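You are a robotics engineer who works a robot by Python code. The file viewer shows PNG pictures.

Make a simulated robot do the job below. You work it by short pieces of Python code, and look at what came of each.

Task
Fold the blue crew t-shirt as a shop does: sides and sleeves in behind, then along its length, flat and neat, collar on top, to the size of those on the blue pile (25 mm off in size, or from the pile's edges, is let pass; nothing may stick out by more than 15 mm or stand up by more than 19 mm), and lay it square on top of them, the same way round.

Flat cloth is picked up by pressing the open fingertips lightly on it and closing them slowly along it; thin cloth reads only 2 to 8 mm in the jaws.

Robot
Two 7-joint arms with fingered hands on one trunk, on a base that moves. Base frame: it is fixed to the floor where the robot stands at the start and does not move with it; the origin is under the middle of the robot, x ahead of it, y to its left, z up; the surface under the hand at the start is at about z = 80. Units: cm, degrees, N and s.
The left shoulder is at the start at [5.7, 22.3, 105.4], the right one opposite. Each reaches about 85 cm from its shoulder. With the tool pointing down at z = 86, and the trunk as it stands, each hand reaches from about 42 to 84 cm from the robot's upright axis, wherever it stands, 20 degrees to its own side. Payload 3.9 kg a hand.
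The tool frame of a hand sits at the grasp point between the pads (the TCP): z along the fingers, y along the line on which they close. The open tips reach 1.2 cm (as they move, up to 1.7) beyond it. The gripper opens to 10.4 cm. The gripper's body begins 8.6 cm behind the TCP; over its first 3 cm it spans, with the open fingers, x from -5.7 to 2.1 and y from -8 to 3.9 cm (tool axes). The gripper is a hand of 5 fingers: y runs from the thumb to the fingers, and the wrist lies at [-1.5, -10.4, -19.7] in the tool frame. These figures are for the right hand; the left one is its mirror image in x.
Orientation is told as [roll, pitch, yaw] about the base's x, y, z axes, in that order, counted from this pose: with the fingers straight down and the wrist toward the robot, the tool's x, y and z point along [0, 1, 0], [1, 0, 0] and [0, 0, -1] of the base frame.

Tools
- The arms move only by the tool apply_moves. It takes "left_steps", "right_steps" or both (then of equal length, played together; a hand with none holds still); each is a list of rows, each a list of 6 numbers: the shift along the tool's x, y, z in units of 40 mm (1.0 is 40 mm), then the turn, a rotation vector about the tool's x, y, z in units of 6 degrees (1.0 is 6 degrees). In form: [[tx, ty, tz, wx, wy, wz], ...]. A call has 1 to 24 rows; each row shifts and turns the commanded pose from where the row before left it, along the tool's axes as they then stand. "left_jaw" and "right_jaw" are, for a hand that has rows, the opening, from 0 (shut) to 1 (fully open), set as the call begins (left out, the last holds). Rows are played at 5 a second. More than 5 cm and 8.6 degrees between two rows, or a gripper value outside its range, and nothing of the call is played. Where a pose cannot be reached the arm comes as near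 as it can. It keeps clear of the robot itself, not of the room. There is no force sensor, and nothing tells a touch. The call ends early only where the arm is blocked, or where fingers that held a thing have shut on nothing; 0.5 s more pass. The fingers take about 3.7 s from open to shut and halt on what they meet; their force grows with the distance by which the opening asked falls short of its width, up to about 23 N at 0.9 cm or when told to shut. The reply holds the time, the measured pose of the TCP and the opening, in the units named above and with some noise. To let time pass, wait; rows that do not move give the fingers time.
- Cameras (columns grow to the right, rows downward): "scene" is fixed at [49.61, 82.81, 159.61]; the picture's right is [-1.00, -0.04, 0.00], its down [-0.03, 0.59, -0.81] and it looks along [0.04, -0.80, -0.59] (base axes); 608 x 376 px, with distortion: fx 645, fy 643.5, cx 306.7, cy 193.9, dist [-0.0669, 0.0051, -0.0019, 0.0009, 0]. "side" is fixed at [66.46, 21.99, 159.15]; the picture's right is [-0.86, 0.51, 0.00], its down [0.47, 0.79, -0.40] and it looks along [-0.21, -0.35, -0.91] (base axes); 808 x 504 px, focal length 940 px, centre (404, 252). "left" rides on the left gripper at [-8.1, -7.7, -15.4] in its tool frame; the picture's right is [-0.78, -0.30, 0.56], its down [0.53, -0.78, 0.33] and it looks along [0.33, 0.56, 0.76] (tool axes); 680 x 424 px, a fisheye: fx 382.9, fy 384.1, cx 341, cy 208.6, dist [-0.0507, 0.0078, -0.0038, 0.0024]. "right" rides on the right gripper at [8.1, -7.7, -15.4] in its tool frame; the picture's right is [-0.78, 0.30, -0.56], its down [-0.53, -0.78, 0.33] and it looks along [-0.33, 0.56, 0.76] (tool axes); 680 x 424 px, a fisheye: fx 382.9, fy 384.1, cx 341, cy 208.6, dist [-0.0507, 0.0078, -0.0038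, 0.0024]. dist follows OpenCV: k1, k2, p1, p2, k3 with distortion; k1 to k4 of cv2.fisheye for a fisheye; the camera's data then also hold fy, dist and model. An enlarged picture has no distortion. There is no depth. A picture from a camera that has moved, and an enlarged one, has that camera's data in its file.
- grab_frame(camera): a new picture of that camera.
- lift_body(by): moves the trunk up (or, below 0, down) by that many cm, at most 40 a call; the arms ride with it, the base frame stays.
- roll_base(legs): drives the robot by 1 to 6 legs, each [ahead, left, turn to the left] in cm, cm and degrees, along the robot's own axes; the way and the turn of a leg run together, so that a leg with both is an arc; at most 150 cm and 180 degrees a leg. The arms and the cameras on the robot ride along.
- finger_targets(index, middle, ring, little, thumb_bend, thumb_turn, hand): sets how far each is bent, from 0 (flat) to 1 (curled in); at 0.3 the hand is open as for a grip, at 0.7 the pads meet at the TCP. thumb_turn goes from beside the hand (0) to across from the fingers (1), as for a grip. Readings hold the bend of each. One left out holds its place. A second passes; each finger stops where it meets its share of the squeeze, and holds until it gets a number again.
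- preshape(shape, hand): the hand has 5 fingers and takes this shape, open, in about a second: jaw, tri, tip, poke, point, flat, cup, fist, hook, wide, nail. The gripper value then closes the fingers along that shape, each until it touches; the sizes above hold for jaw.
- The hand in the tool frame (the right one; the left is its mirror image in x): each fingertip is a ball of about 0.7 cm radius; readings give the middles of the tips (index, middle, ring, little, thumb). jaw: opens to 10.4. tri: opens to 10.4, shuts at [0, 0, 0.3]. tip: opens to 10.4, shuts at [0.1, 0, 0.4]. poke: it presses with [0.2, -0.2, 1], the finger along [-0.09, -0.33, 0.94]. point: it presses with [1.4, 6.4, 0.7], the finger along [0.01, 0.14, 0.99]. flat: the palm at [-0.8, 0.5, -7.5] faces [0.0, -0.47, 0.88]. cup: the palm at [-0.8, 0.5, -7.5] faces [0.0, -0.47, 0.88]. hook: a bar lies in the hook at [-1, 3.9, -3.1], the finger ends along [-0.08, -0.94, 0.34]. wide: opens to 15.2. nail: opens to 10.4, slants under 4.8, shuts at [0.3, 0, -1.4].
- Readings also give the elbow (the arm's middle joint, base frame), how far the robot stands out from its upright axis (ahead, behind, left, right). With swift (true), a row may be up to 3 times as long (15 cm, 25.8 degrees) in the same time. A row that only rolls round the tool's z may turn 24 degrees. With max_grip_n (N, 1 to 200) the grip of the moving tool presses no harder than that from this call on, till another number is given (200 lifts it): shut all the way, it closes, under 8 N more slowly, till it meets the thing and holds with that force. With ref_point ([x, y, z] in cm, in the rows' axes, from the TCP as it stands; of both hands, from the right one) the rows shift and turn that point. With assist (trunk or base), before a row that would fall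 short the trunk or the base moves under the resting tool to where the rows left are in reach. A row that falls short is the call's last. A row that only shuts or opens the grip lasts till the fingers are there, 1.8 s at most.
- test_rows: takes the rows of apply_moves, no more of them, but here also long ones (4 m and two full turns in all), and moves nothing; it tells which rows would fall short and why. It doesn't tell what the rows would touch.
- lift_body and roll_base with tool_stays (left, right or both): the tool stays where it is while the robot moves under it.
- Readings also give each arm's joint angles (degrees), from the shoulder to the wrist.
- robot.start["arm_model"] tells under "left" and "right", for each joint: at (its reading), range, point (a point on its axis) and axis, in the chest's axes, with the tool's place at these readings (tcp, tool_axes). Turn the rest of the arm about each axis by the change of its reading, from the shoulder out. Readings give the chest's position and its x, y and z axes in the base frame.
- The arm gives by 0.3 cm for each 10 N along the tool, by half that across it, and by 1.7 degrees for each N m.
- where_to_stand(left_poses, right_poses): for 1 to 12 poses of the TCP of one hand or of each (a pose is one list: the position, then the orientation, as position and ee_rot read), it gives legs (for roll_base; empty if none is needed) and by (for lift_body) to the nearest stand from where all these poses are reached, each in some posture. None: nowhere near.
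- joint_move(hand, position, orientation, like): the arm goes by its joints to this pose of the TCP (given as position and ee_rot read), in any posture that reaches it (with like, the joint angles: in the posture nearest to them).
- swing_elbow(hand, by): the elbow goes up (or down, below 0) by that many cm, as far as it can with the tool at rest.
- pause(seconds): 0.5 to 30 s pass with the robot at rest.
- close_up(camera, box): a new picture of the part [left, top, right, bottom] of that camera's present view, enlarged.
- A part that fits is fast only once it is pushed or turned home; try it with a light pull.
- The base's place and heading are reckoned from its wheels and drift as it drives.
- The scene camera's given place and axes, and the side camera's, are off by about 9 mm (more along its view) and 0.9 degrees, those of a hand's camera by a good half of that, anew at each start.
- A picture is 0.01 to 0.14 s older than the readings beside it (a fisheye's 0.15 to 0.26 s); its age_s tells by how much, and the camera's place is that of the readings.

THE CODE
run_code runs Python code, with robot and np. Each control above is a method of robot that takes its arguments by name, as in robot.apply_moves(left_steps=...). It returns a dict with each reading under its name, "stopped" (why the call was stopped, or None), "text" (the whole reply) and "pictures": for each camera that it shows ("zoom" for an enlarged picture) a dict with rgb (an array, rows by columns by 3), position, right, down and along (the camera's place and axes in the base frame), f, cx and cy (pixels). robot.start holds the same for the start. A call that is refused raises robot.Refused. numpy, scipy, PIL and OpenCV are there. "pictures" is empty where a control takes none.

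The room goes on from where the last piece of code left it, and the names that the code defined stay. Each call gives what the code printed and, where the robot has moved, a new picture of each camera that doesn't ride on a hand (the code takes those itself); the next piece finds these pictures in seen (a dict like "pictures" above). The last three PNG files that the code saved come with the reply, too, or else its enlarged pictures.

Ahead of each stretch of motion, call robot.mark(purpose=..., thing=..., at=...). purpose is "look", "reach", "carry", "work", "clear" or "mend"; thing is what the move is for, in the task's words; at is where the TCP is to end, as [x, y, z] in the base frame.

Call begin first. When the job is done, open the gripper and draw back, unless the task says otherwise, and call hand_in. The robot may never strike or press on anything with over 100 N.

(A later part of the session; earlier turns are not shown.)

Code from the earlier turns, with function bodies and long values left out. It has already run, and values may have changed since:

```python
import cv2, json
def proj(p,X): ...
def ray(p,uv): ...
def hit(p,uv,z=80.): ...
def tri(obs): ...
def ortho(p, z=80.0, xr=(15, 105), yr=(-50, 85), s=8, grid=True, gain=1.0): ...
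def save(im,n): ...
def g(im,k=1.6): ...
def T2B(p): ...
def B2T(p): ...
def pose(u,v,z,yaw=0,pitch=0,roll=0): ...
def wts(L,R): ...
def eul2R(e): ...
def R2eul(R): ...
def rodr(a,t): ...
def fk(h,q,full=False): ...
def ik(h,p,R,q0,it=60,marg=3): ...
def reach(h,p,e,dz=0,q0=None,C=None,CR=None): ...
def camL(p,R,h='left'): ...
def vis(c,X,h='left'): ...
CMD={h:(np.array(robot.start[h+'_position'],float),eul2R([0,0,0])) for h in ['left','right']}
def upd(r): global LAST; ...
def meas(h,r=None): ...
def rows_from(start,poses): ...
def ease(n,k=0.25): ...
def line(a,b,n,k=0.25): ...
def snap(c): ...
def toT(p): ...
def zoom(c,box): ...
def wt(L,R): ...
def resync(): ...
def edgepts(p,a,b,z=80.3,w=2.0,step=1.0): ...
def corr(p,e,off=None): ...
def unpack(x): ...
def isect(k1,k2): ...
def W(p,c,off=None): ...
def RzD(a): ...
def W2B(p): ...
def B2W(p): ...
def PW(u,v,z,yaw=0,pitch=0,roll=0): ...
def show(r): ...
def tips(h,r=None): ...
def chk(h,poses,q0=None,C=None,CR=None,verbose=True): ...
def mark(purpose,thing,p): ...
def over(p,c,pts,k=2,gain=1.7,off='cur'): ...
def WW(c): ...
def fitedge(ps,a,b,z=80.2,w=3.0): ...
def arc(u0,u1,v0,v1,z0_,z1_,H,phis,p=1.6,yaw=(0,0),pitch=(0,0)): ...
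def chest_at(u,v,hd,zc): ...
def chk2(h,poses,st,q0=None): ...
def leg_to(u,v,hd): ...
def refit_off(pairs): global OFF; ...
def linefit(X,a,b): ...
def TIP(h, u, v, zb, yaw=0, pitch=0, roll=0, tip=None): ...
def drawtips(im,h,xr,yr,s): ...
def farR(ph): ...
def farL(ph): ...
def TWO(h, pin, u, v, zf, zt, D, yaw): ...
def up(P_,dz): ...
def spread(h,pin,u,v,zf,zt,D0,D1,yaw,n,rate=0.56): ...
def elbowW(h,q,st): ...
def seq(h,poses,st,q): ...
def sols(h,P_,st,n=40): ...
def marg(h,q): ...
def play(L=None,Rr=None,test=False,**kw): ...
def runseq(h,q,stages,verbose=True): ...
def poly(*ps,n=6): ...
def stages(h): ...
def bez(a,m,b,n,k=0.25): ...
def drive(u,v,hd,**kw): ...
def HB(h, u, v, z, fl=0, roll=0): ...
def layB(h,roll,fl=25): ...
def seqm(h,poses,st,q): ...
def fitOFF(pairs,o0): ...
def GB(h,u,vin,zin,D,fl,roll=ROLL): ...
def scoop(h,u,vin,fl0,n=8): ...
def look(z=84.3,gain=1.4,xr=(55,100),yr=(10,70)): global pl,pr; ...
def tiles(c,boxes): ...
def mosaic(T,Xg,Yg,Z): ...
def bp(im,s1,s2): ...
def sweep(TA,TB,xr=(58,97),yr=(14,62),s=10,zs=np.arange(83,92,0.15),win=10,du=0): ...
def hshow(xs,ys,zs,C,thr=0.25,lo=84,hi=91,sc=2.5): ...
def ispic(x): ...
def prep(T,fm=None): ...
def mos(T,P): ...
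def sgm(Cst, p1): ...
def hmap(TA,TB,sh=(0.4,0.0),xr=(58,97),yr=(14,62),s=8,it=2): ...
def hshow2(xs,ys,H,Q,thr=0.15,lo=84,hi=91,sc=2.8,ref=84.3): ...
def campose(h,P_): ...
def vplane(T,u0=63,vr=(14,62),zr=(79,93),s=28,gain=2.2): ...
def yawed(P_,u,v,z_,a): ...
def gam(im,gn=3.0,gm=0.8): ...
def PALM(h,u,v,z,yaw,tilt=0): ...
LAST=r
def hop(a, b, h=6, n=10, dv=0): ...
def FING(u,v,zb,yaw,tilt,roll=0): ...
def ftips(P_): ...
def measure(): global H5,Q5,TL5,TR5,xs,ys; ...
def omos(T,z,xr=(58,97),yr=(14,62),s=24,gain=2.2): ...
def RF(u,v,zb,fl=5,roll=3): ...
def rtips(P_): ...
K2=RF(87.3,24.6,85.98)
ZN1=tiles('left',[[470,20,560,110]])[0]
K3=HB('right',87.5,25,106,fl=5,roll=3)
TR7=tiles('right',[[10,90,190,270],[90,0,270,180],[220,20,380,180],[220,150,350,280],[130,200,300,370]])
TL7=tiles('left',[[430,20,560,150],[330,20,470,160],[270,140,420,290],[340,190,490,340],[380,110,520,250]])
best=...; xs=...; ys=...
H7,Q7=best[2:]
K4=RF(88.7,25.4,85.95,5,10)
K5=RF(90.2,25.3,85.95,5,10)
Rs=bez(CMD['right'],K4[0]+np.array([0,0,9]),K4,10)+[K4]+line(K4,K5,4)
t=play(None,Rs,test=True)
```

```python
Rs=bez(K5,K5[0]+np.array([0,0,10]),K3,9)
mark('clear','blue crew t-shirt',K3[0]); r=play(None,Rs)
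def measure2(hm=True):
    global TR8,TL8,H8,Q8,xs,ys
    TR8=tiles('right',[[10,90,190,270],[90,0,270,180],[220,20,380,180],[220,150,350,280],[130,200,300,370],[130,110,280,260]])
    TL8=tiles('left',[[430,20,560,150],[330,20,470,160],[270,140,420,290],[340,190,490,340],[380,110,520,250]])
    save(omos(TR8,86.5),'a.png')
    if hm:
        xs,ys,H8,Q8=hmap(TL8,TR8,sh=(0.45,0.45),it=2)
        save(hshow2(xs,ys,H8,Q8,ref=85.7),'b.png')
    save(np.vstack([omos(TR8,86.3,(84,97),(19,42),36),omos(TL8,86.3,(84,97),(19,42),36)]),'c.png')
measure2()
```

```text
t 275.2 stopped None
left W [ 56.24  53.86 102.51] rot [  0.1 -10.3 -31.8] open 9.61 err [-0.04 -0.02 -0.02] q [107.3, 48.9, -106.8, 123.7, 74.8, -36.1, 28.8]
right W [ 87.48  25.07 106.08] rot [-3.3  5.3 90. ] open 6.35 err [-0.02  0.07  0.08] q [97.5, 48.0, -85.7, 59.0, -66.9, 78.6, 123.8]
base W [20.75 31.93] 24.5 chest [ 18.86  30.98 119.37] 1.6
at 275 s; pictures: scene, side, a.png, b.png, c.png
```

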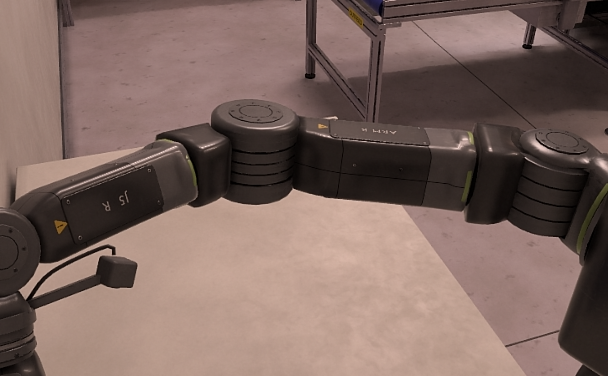

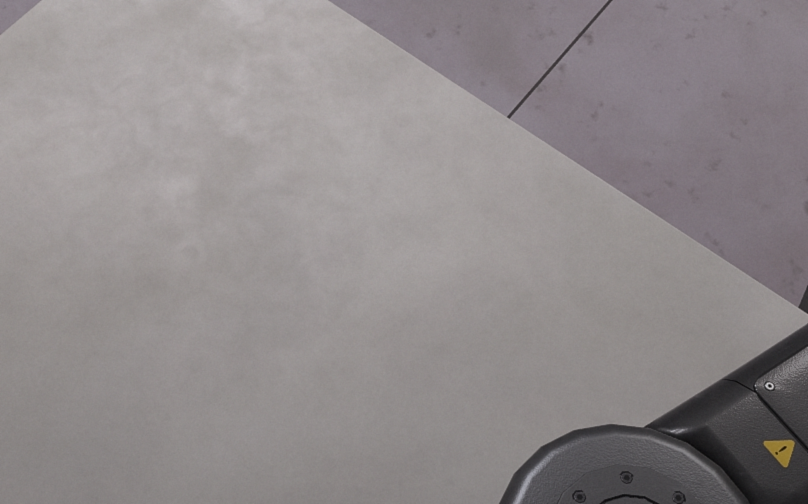

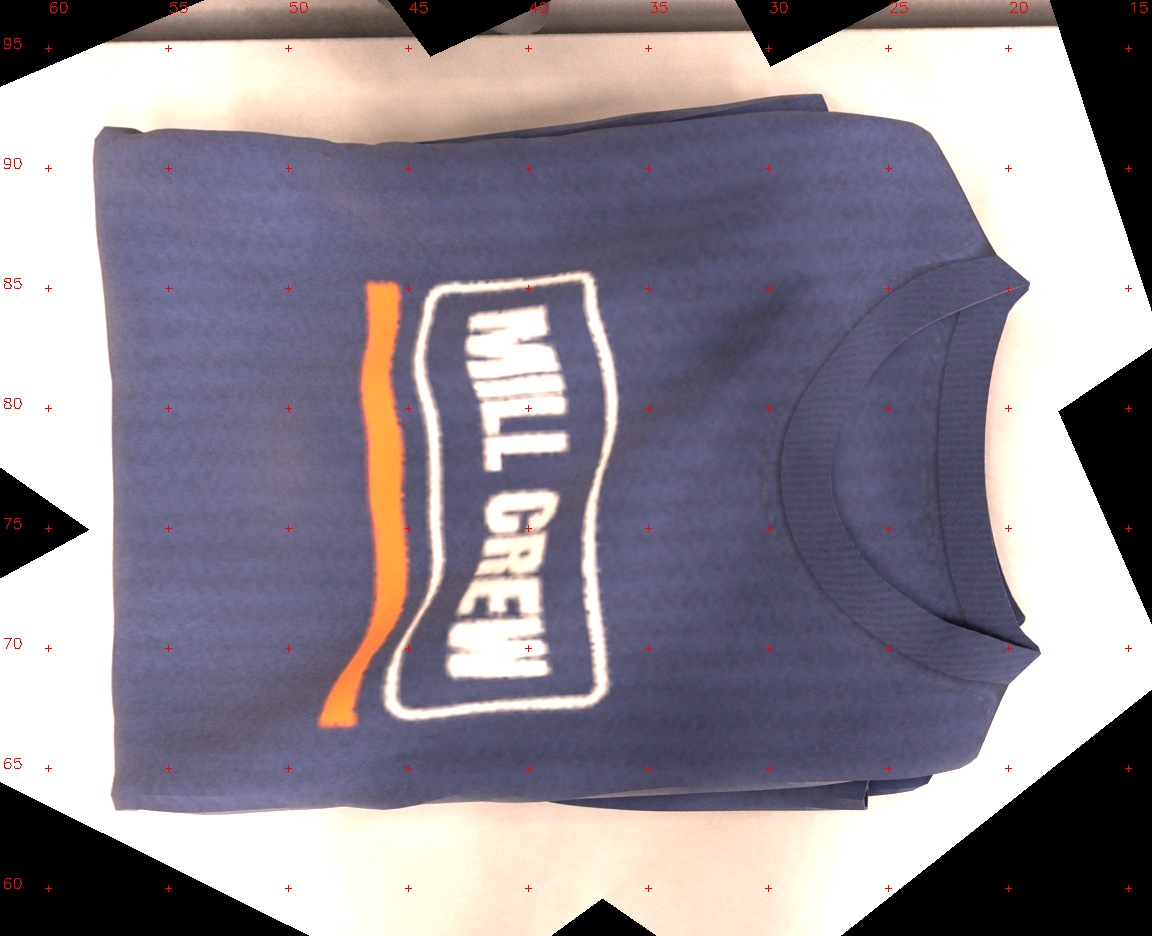

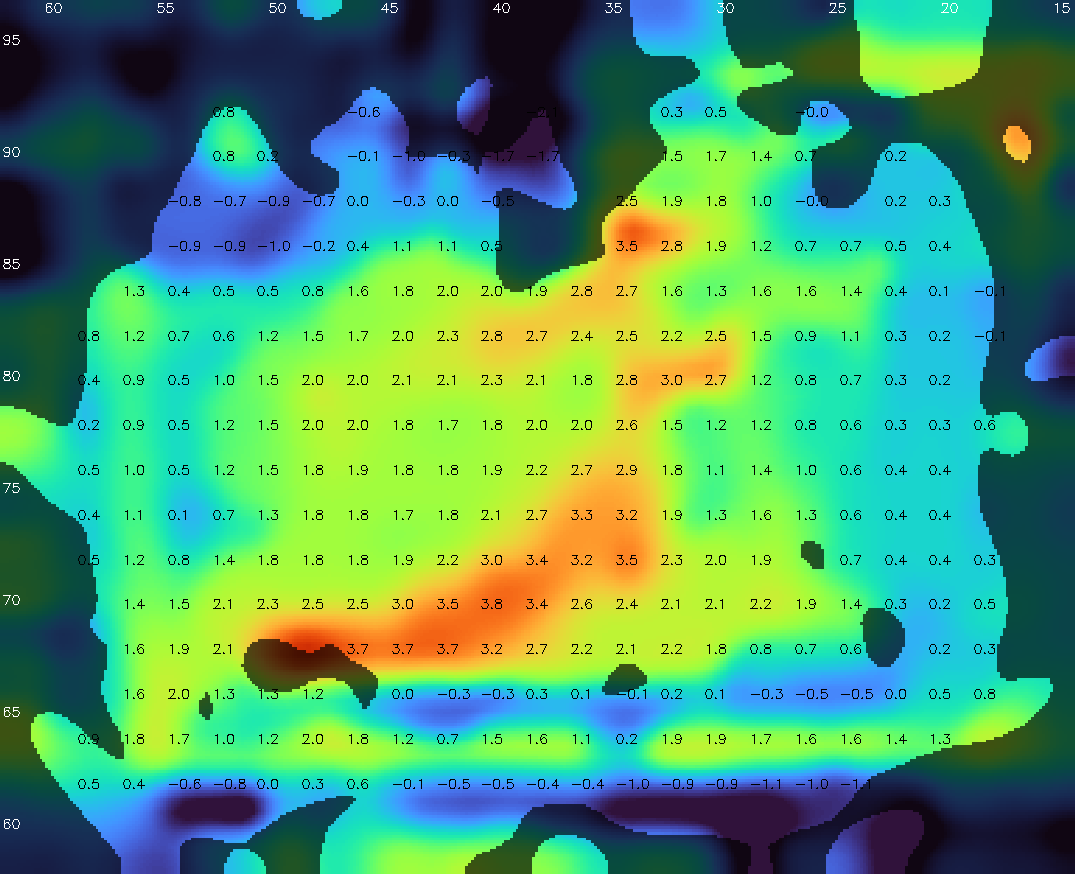

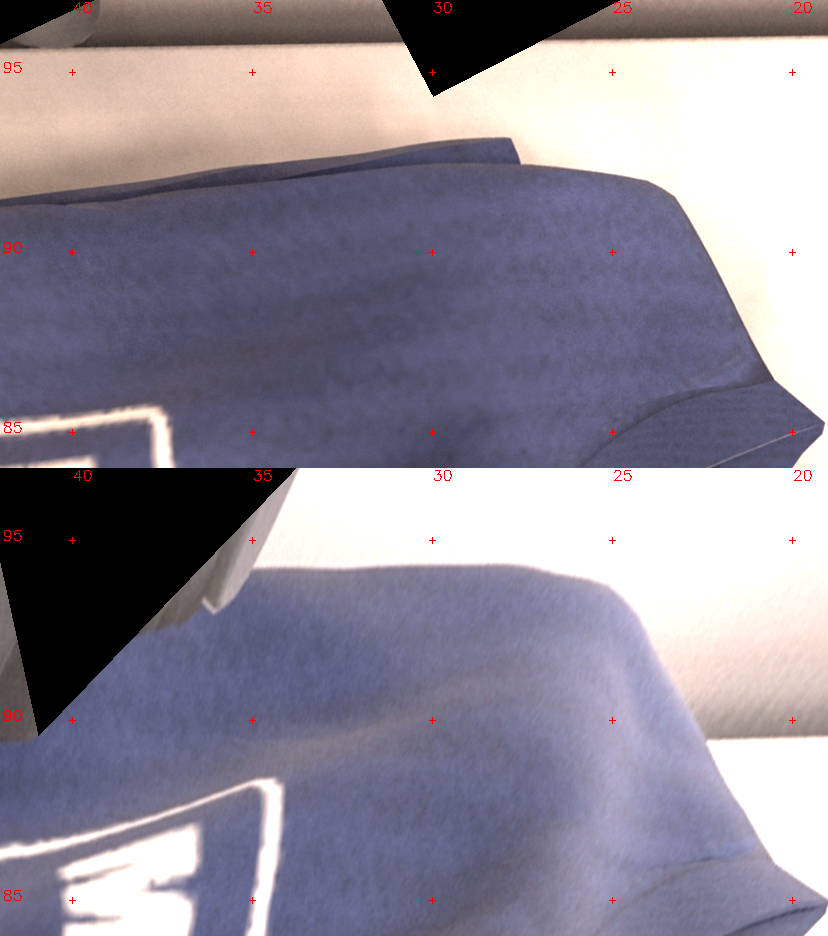

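```python
FT=np.array(LAST['left_fingertips']); print(FT)
M0=FING(62.6,28.2,88.6,-10,38)
print(ftips(M0).round(1),campose('left',M0),B2W(M0[0]+M0[1]@np.array([1.5,-10.4,-19.7])))
Ls=bez(CMD['left'],W2B(B2W(M0[0])+np.array([-3,3,13])),M0,12)
print([ftips(s)[1].round(1).tolist() for s in Ls])
t=play(Ls,None,test=True)
if 'every row' in t['text']:
    mark('mend','blue crew t-shirt',M0[0]); r=play(Ls,None); print(tips('left'))
    pl=WW('left'); pr=WW('right')
    save(np.vstack([cv2.resize(g(pl['rgb'],1.5),None,fx=1.6,fy=1.6),cv2.resize(g(pr['rgb'],1.5),None,fx=1.6,fy=1.6)]),'a.png')
    print(proj(pl,np.array([[63,26,86],[63,36,86]])))
```

```text
[[-1.18  9.53 -2.41]
 [ 1.03 10.63 -2.  ]
 [ 3.37  9.88 -2.43]
 [ 5.53  7.52 -3.66]
 [-4.03  5.56 -4.66]]
[[61.2 26.2 89.9]
 [62.6 28.2 89.3]
 [62.4 30.6 89.9]
 [60.6 33.1 91.5]
 [57.3 24.  92.8]] (array([ 45.5 ,  21.94, 105.65]), array([ 0.47,  0.25, -0.84])) [ 45.28  31.73 110.35]
[[65.0, 48.1, 106.2], [64.3, 45.6, 105.8], [63.4, 42.2, 105.0], [62.6, 39.1, 104.0], [62.1, 36.3, 102.6], [61.7, 34.0, 101.0], [61.5, 32.0, 99.1], [61.5, 30.5, 97.0], [61.7, 29.3, 94.6], [62.1, 28.6, 92.1], [62.4, 28.3, 90.2], [62.6, 28.2, 89.3]]
every row is in reach
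left fingertips at the last pose, as now bent (base frame): [[47.4, 46.8, 90.0], [47.9, 49.1, 89.4], [46.7, 51.2, 89.9], [44.3, 52.9, 91.5], [44.5, 43.3, 92.9]]
t 278.1 stopped None
left W [51.79 28.96 89.23] rot [-0.2  9.7 -9.9] open 9.61 err [ 0.03 -0.1   0.07] q [85.1, -5.0, -102.0, 110.8, 52.1, -79.2, 87.7]
right W [ 87.53  24.99 106.04] rot [-3.3  5.3 90. ] open 6.35 err [ 0.03 -0.01  0.04] q [97.6, 47.9, -85.8, 59.1, -67.0, 78.6, 124.0]
base W [20.75 31.93] 24.5 chest [ 18.95  30.79 119.36] 1.6
[[61.24 26.11 90.  ]
 [62.62 28.11 89.41]
 [62.37 30.53 89.95]
 [60.66 33.03 91.55]
 [57.27 23.92 92.9 ]]
[[307.9  124.77]
 [221.34 219.51]]
at 278 s; pictures: scene, side, a.png
```

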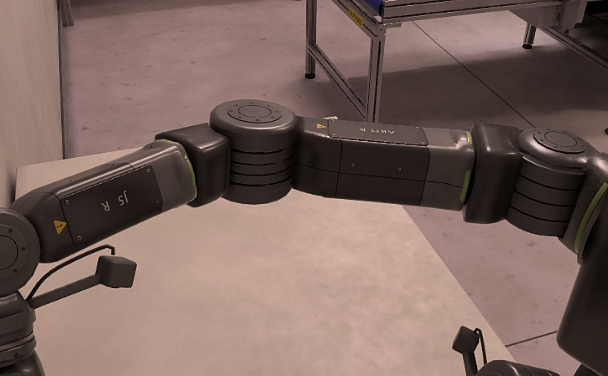

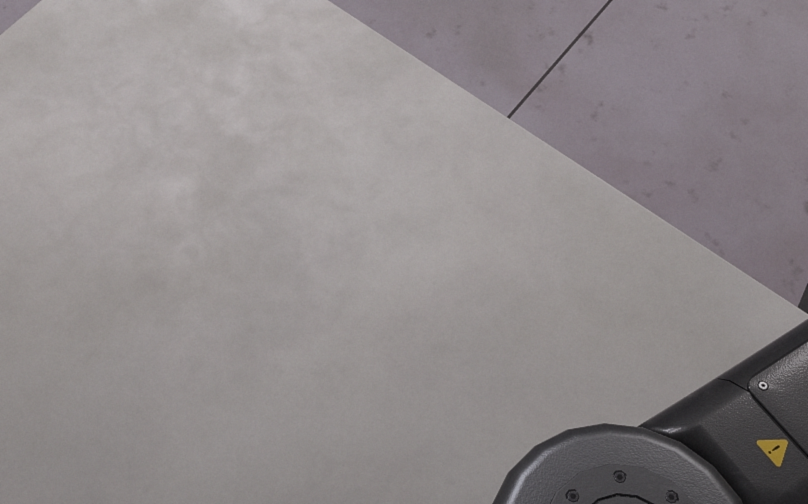

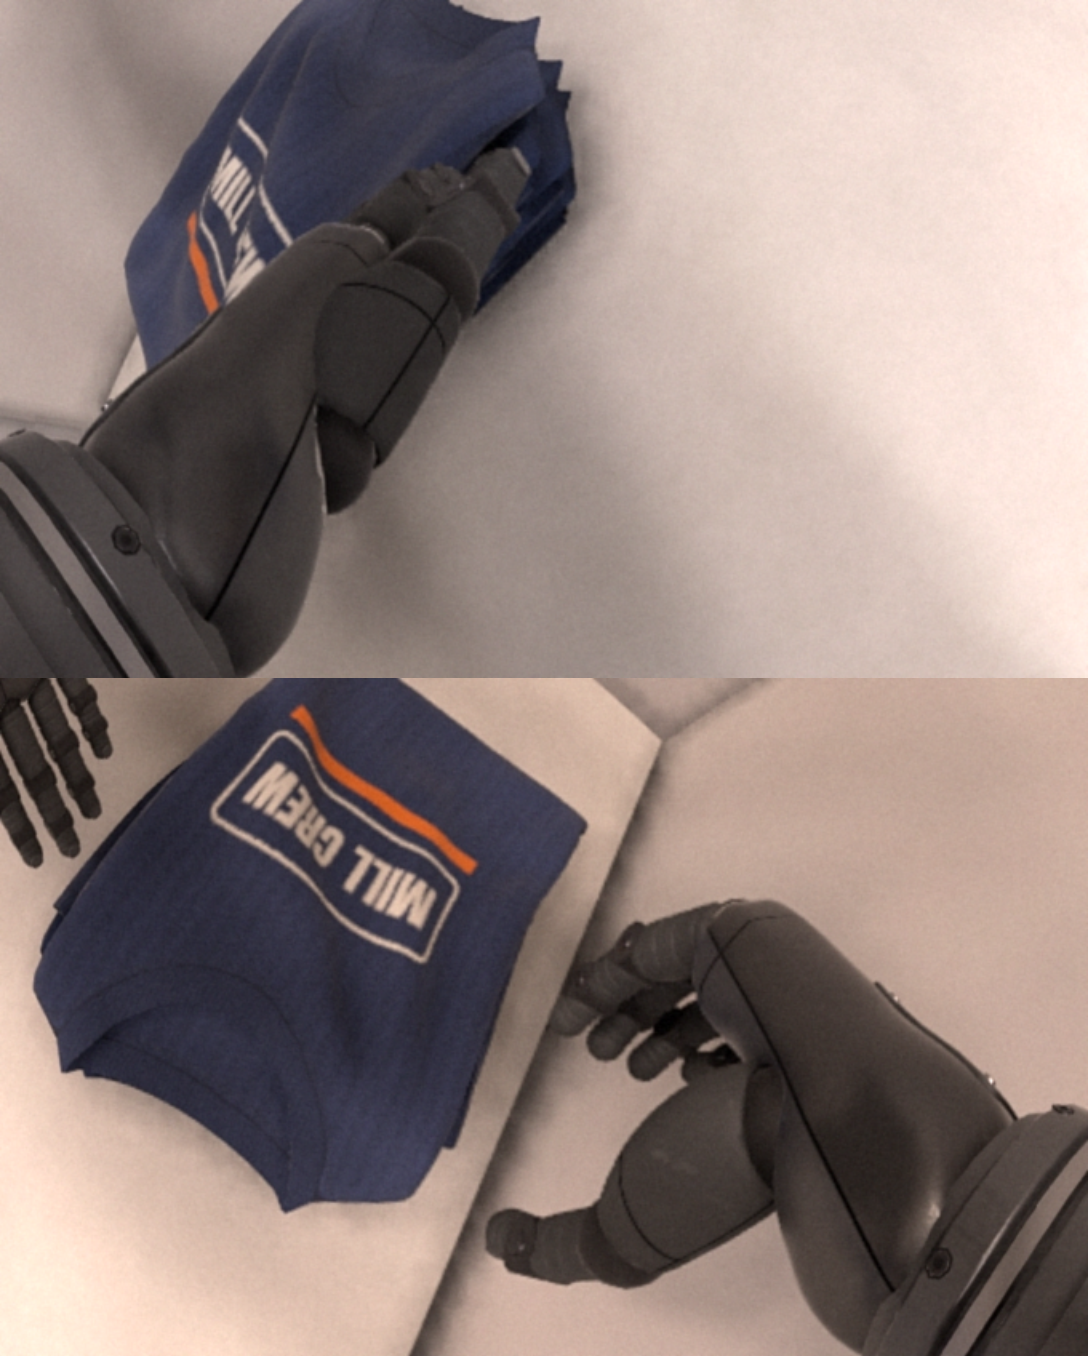

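```python
ZA=tiles('right',[[0,50,130,180]])[0]
a=omos([ZA],89.4,(57,69),(20,42),36,2.6); b=omos([ZA],86.0,(57,69),(20,42),36,2.6)
for t in tips('left'): cv2.circle(a,(int((42-t[1])*36),int((69-t[0])*36)),25,(0,255,0),1)
save(np.vstack([a,b]),'a.png')
save(gam(zoom('left',[270,10,380,120])['rgb'],2.6),'b.png')
```

```text
at 278 s; pictures: a.png, b.png
```

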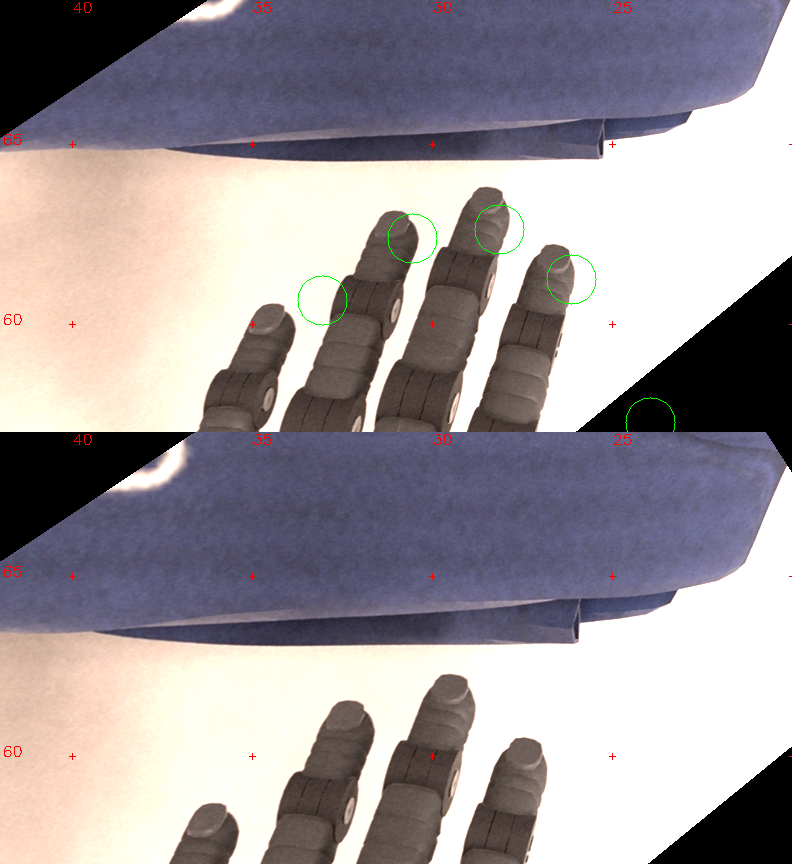

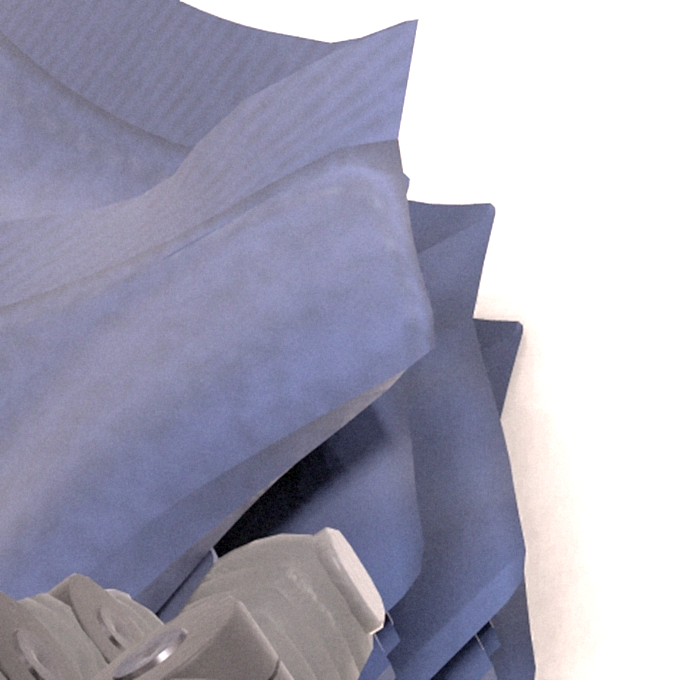

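```python
M1=FING(63.3,27.7,85.95,-10,36); M2=FING(65.3,27.7,85.95,-10,34)
Ls=bez(M0,W2B(B2W(M1[0])+np.array([-0.1,0,1.8])),M1,4)+line(M1,M2,5)
mark('mend','blue crew t-shirt',M2[0]); r=play(Ls,None); print(tips('left'))
ZB=tiles('right',[[0,50,130,180]])[0]; ZB2=tiles('right',[[220,150,350,280],[240,230,330,320]])
save(np.vstack([omos([ZA],86.0,(57,69),(20,42),36,2.6),omos([ZB],86.0,(57,69),(20,42),36,2.6),omos(ZB2,86.3,(87,96),(20,42),36,2.6)]),'a.png')
save(gam(zoom('left',[230,0,400,170])['rgb'],2.6),'b.png')
```

```text
t 280.4 stopped None
left W [54.48 28.41 85.9 ] rot [ -0.1   5.7 -10. ] open 9.61 err [-0.03 -0.14  0.15] q [67.6, -3.4, -95.4, 105.4, 35.7, -84.5, 75.9]
right W [ 87.52  24.97 106.06] rot [-3.3  5.3 89.9] open 6.35 err [ 0.02 -0.03  0.06] q [97.4, 47.9, -85.8, 59.0, -67.0, 78.5, 123.8]
base W [20.75 31.93] 24.5 chest [ 18.89  30.78 119.48] 1.6
[[63.85 25.56 87.35]
 [65.2  27.62 86.61]
 [64.98 29.98 87.33]
 [63.17 32.5  88.79]
 [59.68 23.41 89.99]]
at 280 s; pictures: scene, side, a.png, b.png
```

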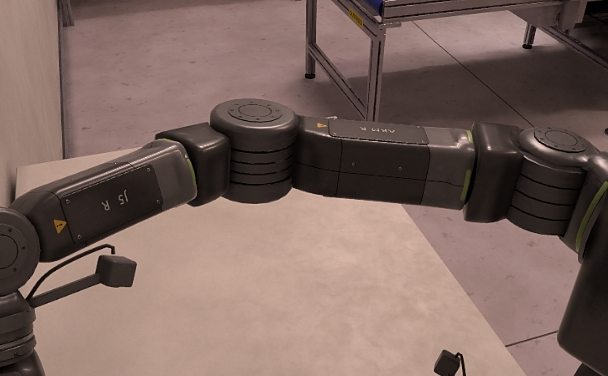

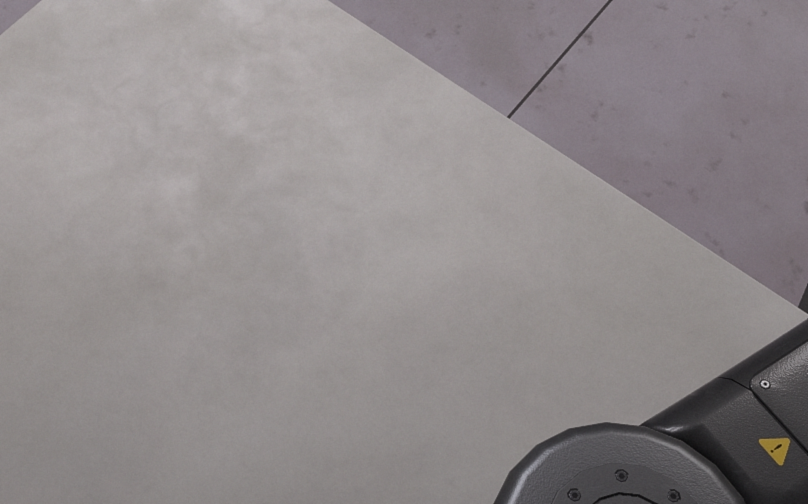

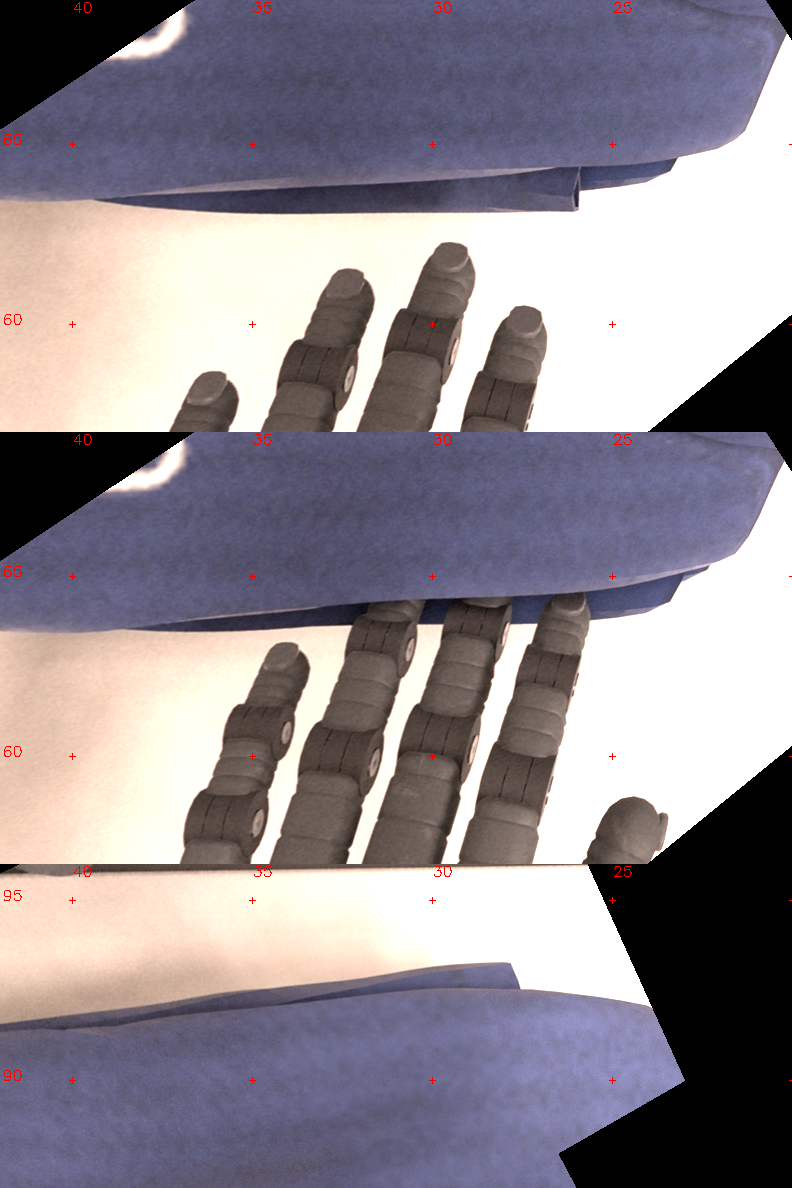

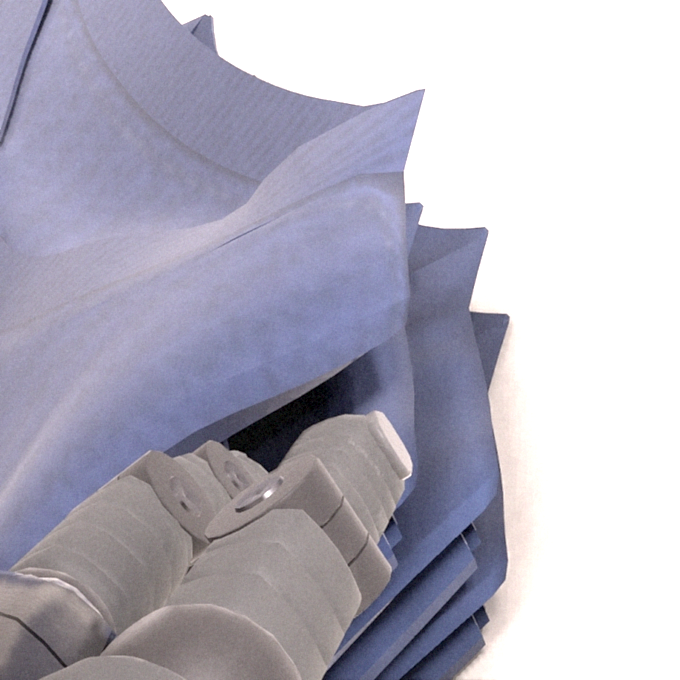

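```python
M3=FING(65.0,27.7,86.6,-10,34); M4=FING(58.5,31,93,-14,34)
Ls=[M3]+bez(M3,W2B(B2W(M3[0])+np.array([-4.5,0,1.2])),M4,7)
mark('clear','blue crew t-shirt',M4[0]); r=play(Ls,None)
ZB=tiles('right',[[0,50,130,180]])[0]; ZB2=tiles('right',[[220,150,350,280],[240,230,330,320]])
save(np.vstack([omos([ZA],86.0,(57,69),(20,42),36,2.6),omos([ZB],86.0,(57,69),(20,42),36,2.6),omos(ZB2,86.3,(87,96),(20,42),36,2.6)]),'a.png')
pl=WW('left'); pr=WW('right')
save(np.vstack([cv2.resize(g(pl['rgb'],1.5),None,fx=1.6,fy=1.6),cv2.resize(g(pr['rgb'],1.5),None,fx=1.6,fy=1.6)]),'b.png')
q=proj(pl,np.array([65,28,86.5])).astype(int); print(q)
ZL=tiles('left',[[int(q[0])-70,max(0,int(q[1])-70),int(q[0])+70,max(0,int(q[1])-70)+140]])[0]; save(gam(ZL['rgb'],2.6),'c.png')
```

```text
t 282.5 stopped None
left W [47.77 32.49 92.89] rot [ -0.3   5.6 -13.6] open 9.61 err [-0.02 -0.12  0.09] q [70.5, 4.1, -88.2, 126.7, 41.6, -96.5, 77.2]
right W [ 87.53  24.99 106.04] rot [-3.3  5.3 90. ] open 6.35 err [ 0.03 -0.01  0.04] q [97.5, 47.9, -85.8, 59.0, -66.9, 78.5, 123.8]
base W [20.75 31.93] 24.5 chest [ 18.9   30.83 119.43] 1.6
[308 101]
at 282 s; pictures: scene, side, a.png, b.png, c.png
```

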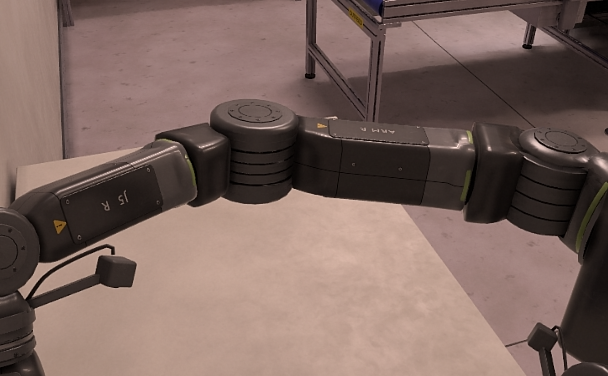

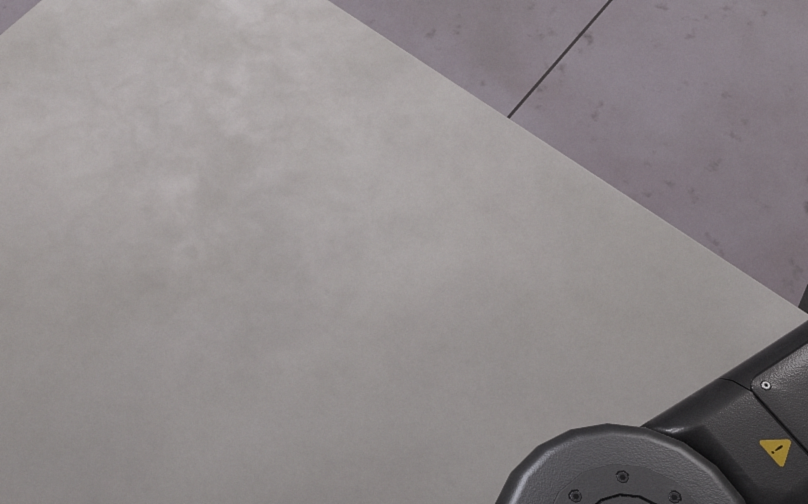

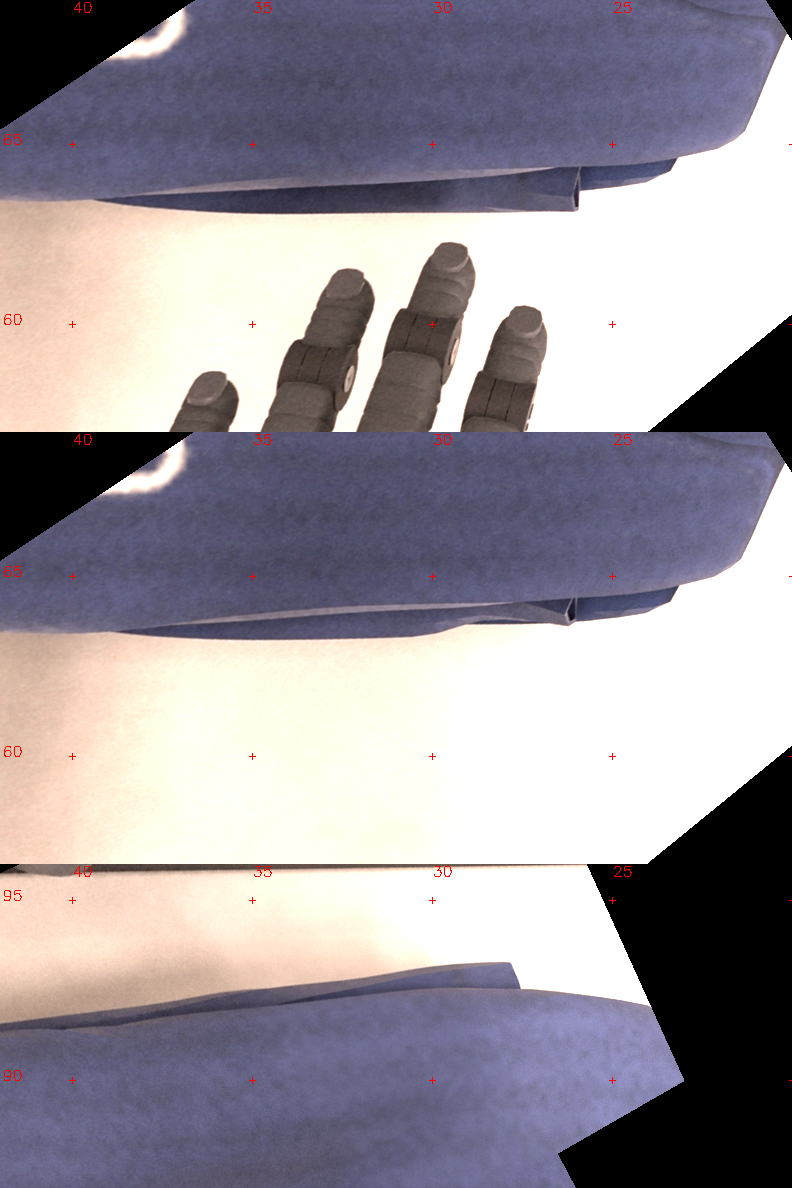

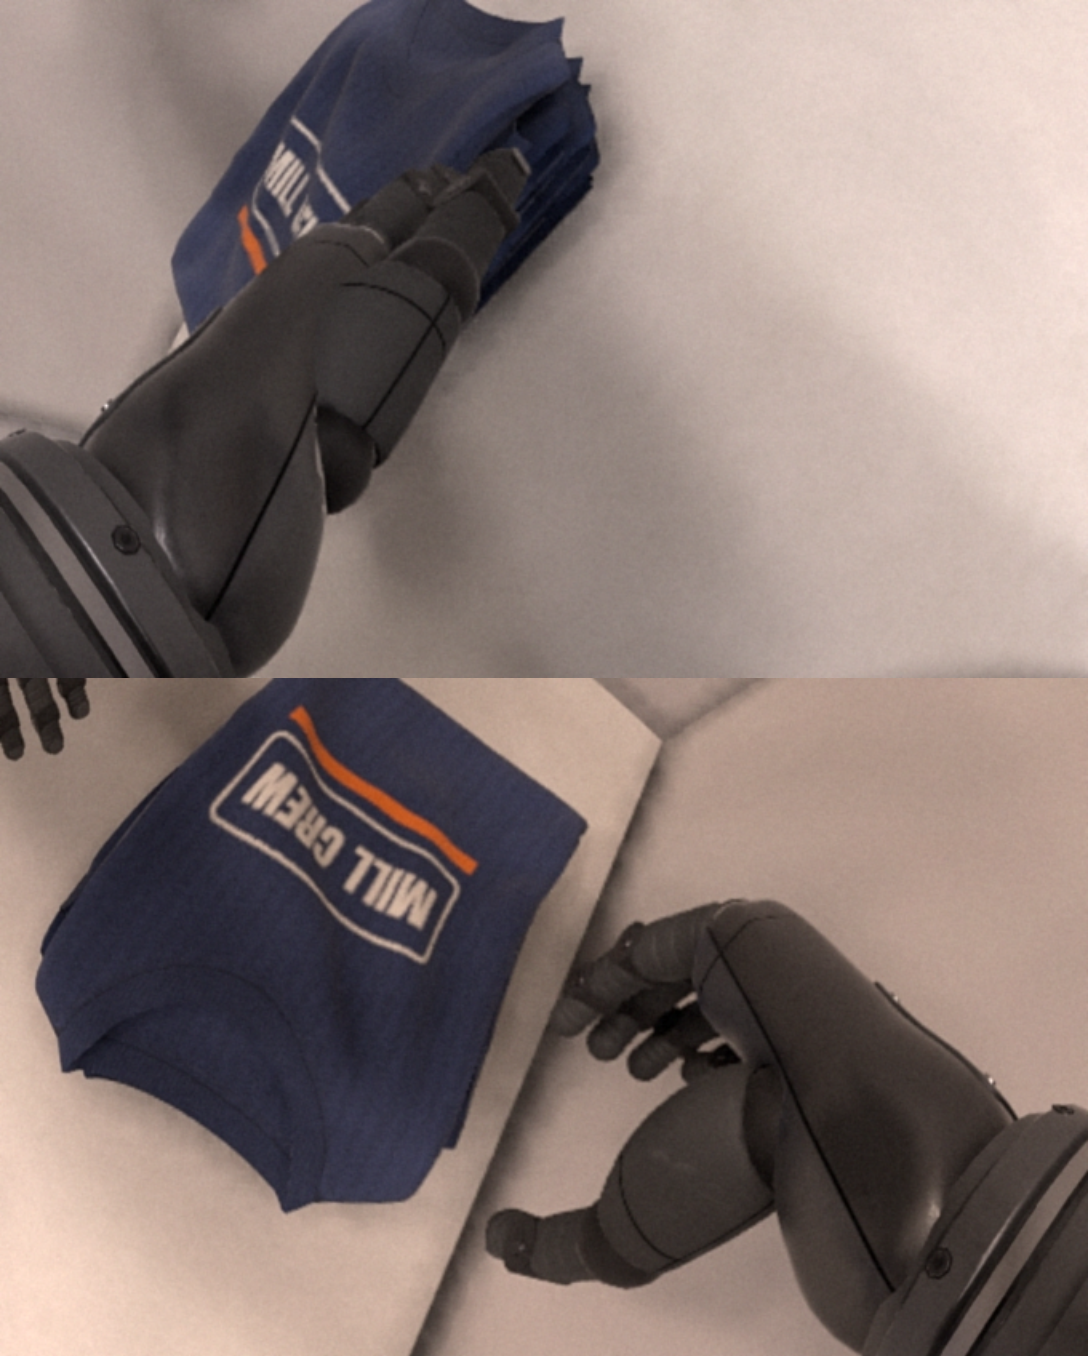

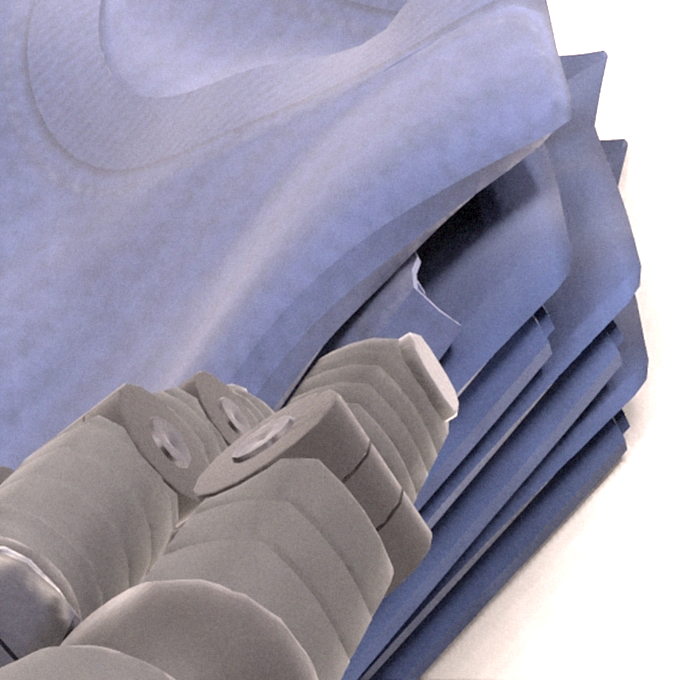

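```python
N1=FING(63.35,31.6,85.95,-10,32); N2=FING(65.7,31.6,85.95,-10,30); N3=FING(65.5,31.6,86.55,-10,30); N4=FING(58.0,37,95,-22,28)
Ls=bez(CMD['left'],W2B(B2W(N1[0])+np.array([-0.6,0,3.0])),N1,7)+line(N1,N2,5)+[N3]+bez(N3,W2B(B2W(N3[0])+np.array([-5,0,1.0])),N4,8)
print([ftips(s)[1].round(1).tolist() for s in Ls])
t=play(Ls,None,test=True)
if 'every row' in t['text']:
    mark('mend','blue crew t-shirt',N2[0]); r=play(Ls,None)
    ZB3=tiles('right',[[0,50,130,180]])[0]; ZB2=tiles('right',[[220,150,350,280],[240,230,330,320]])
    save(np.vstack([omos([ZB],86.0,(57,69),(20,42),36,2.6),omos([ZB3],86.0,(57,69),(20,42),36,2.6),omos(ZB2,86.3,(87,96),(20,42),36,2.6)]),'a.png')
    pl=WW('left'); pr=WW('right')
    save(np.vstack([cv2.resize(g(pl['rgb'],1.5),None,fx=1.6,fy=1.6),cv2.resize(g(pr['rgb'],1.5),None,fx=1.6,fy=1.6)]),'b.png')
    q=proj(pl,np.array([65,29,86.5])).astype(int); print(q,pl['position'])
    ZL=tiles('left',[[int(q[0])-70,max(0,int(q[1])-70),int(q[0])+70,max(0,int(q[1])-70)+140]])[0]; save(gam(ZL['rgb'],2.6),'c.png')
```

```text
[[59.1, 31.0, 93.1], [60.3, 31.1, 91.8], [61.4, 31.2, 90.4], [62.2, 31.3, 89.2], [62.9, 31.4, 88.1], [63.2, 31.5, 87.1], [63.4, 31.6, 86.6], [63.7, 31.6, 86.7], [64.2, 31.6, 86.7], [64.8, 31.6, 86.7], [65.4, 31.6, 86.7], [65.7, 31.6, 86.6], [65.5, 31.6, 87.2], [64.9, 31.5, 87.4], [63.6, 31.5, 87.9], [62.3, 31.7, 88.8], [61.1, 32.4, 90.0], [60.0, 33.4, 91.4], [59.0, 34.7, 93.1], [58.3, 36.2, 94.8], [58.0, 37.0, 95.7]]
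every row is in reach
left fingertips at the last pose, as now bent (base frame): [[39.3, 53.5, 96.2], [40.4, 55.7, 95.7], [39.6, 57.9, 96.1], [37.3, 60.1, 97.4], [35.3, 50.7, 98.4]]
t 287.1 stopped None
left W [47.7  39.92 93.71] rot [ -0.1  -0.1 -21.9] open 9.61 err [-0.06 -0.1   0.03] q [73.8, 23.6, -88.9, 136.9, 40.6, -81.9, 66.0]
right W [ 87.54  24.96 106.04] rot [-3.3  5.3 89.9] open 6.35 err [ 0.04 -0.04  0.04] q [97.5, 48.0, -85.7, 58.9, -66.9, 78.6, 123.7]
base W [20.75 31.93] 24.5 chest [ 18.89  30.88 119.38] 1.6
[348  83] [ 37.36  35.12 109.16]
at 287 s; pictures: scene, side, a.png, b.png, c.png
```

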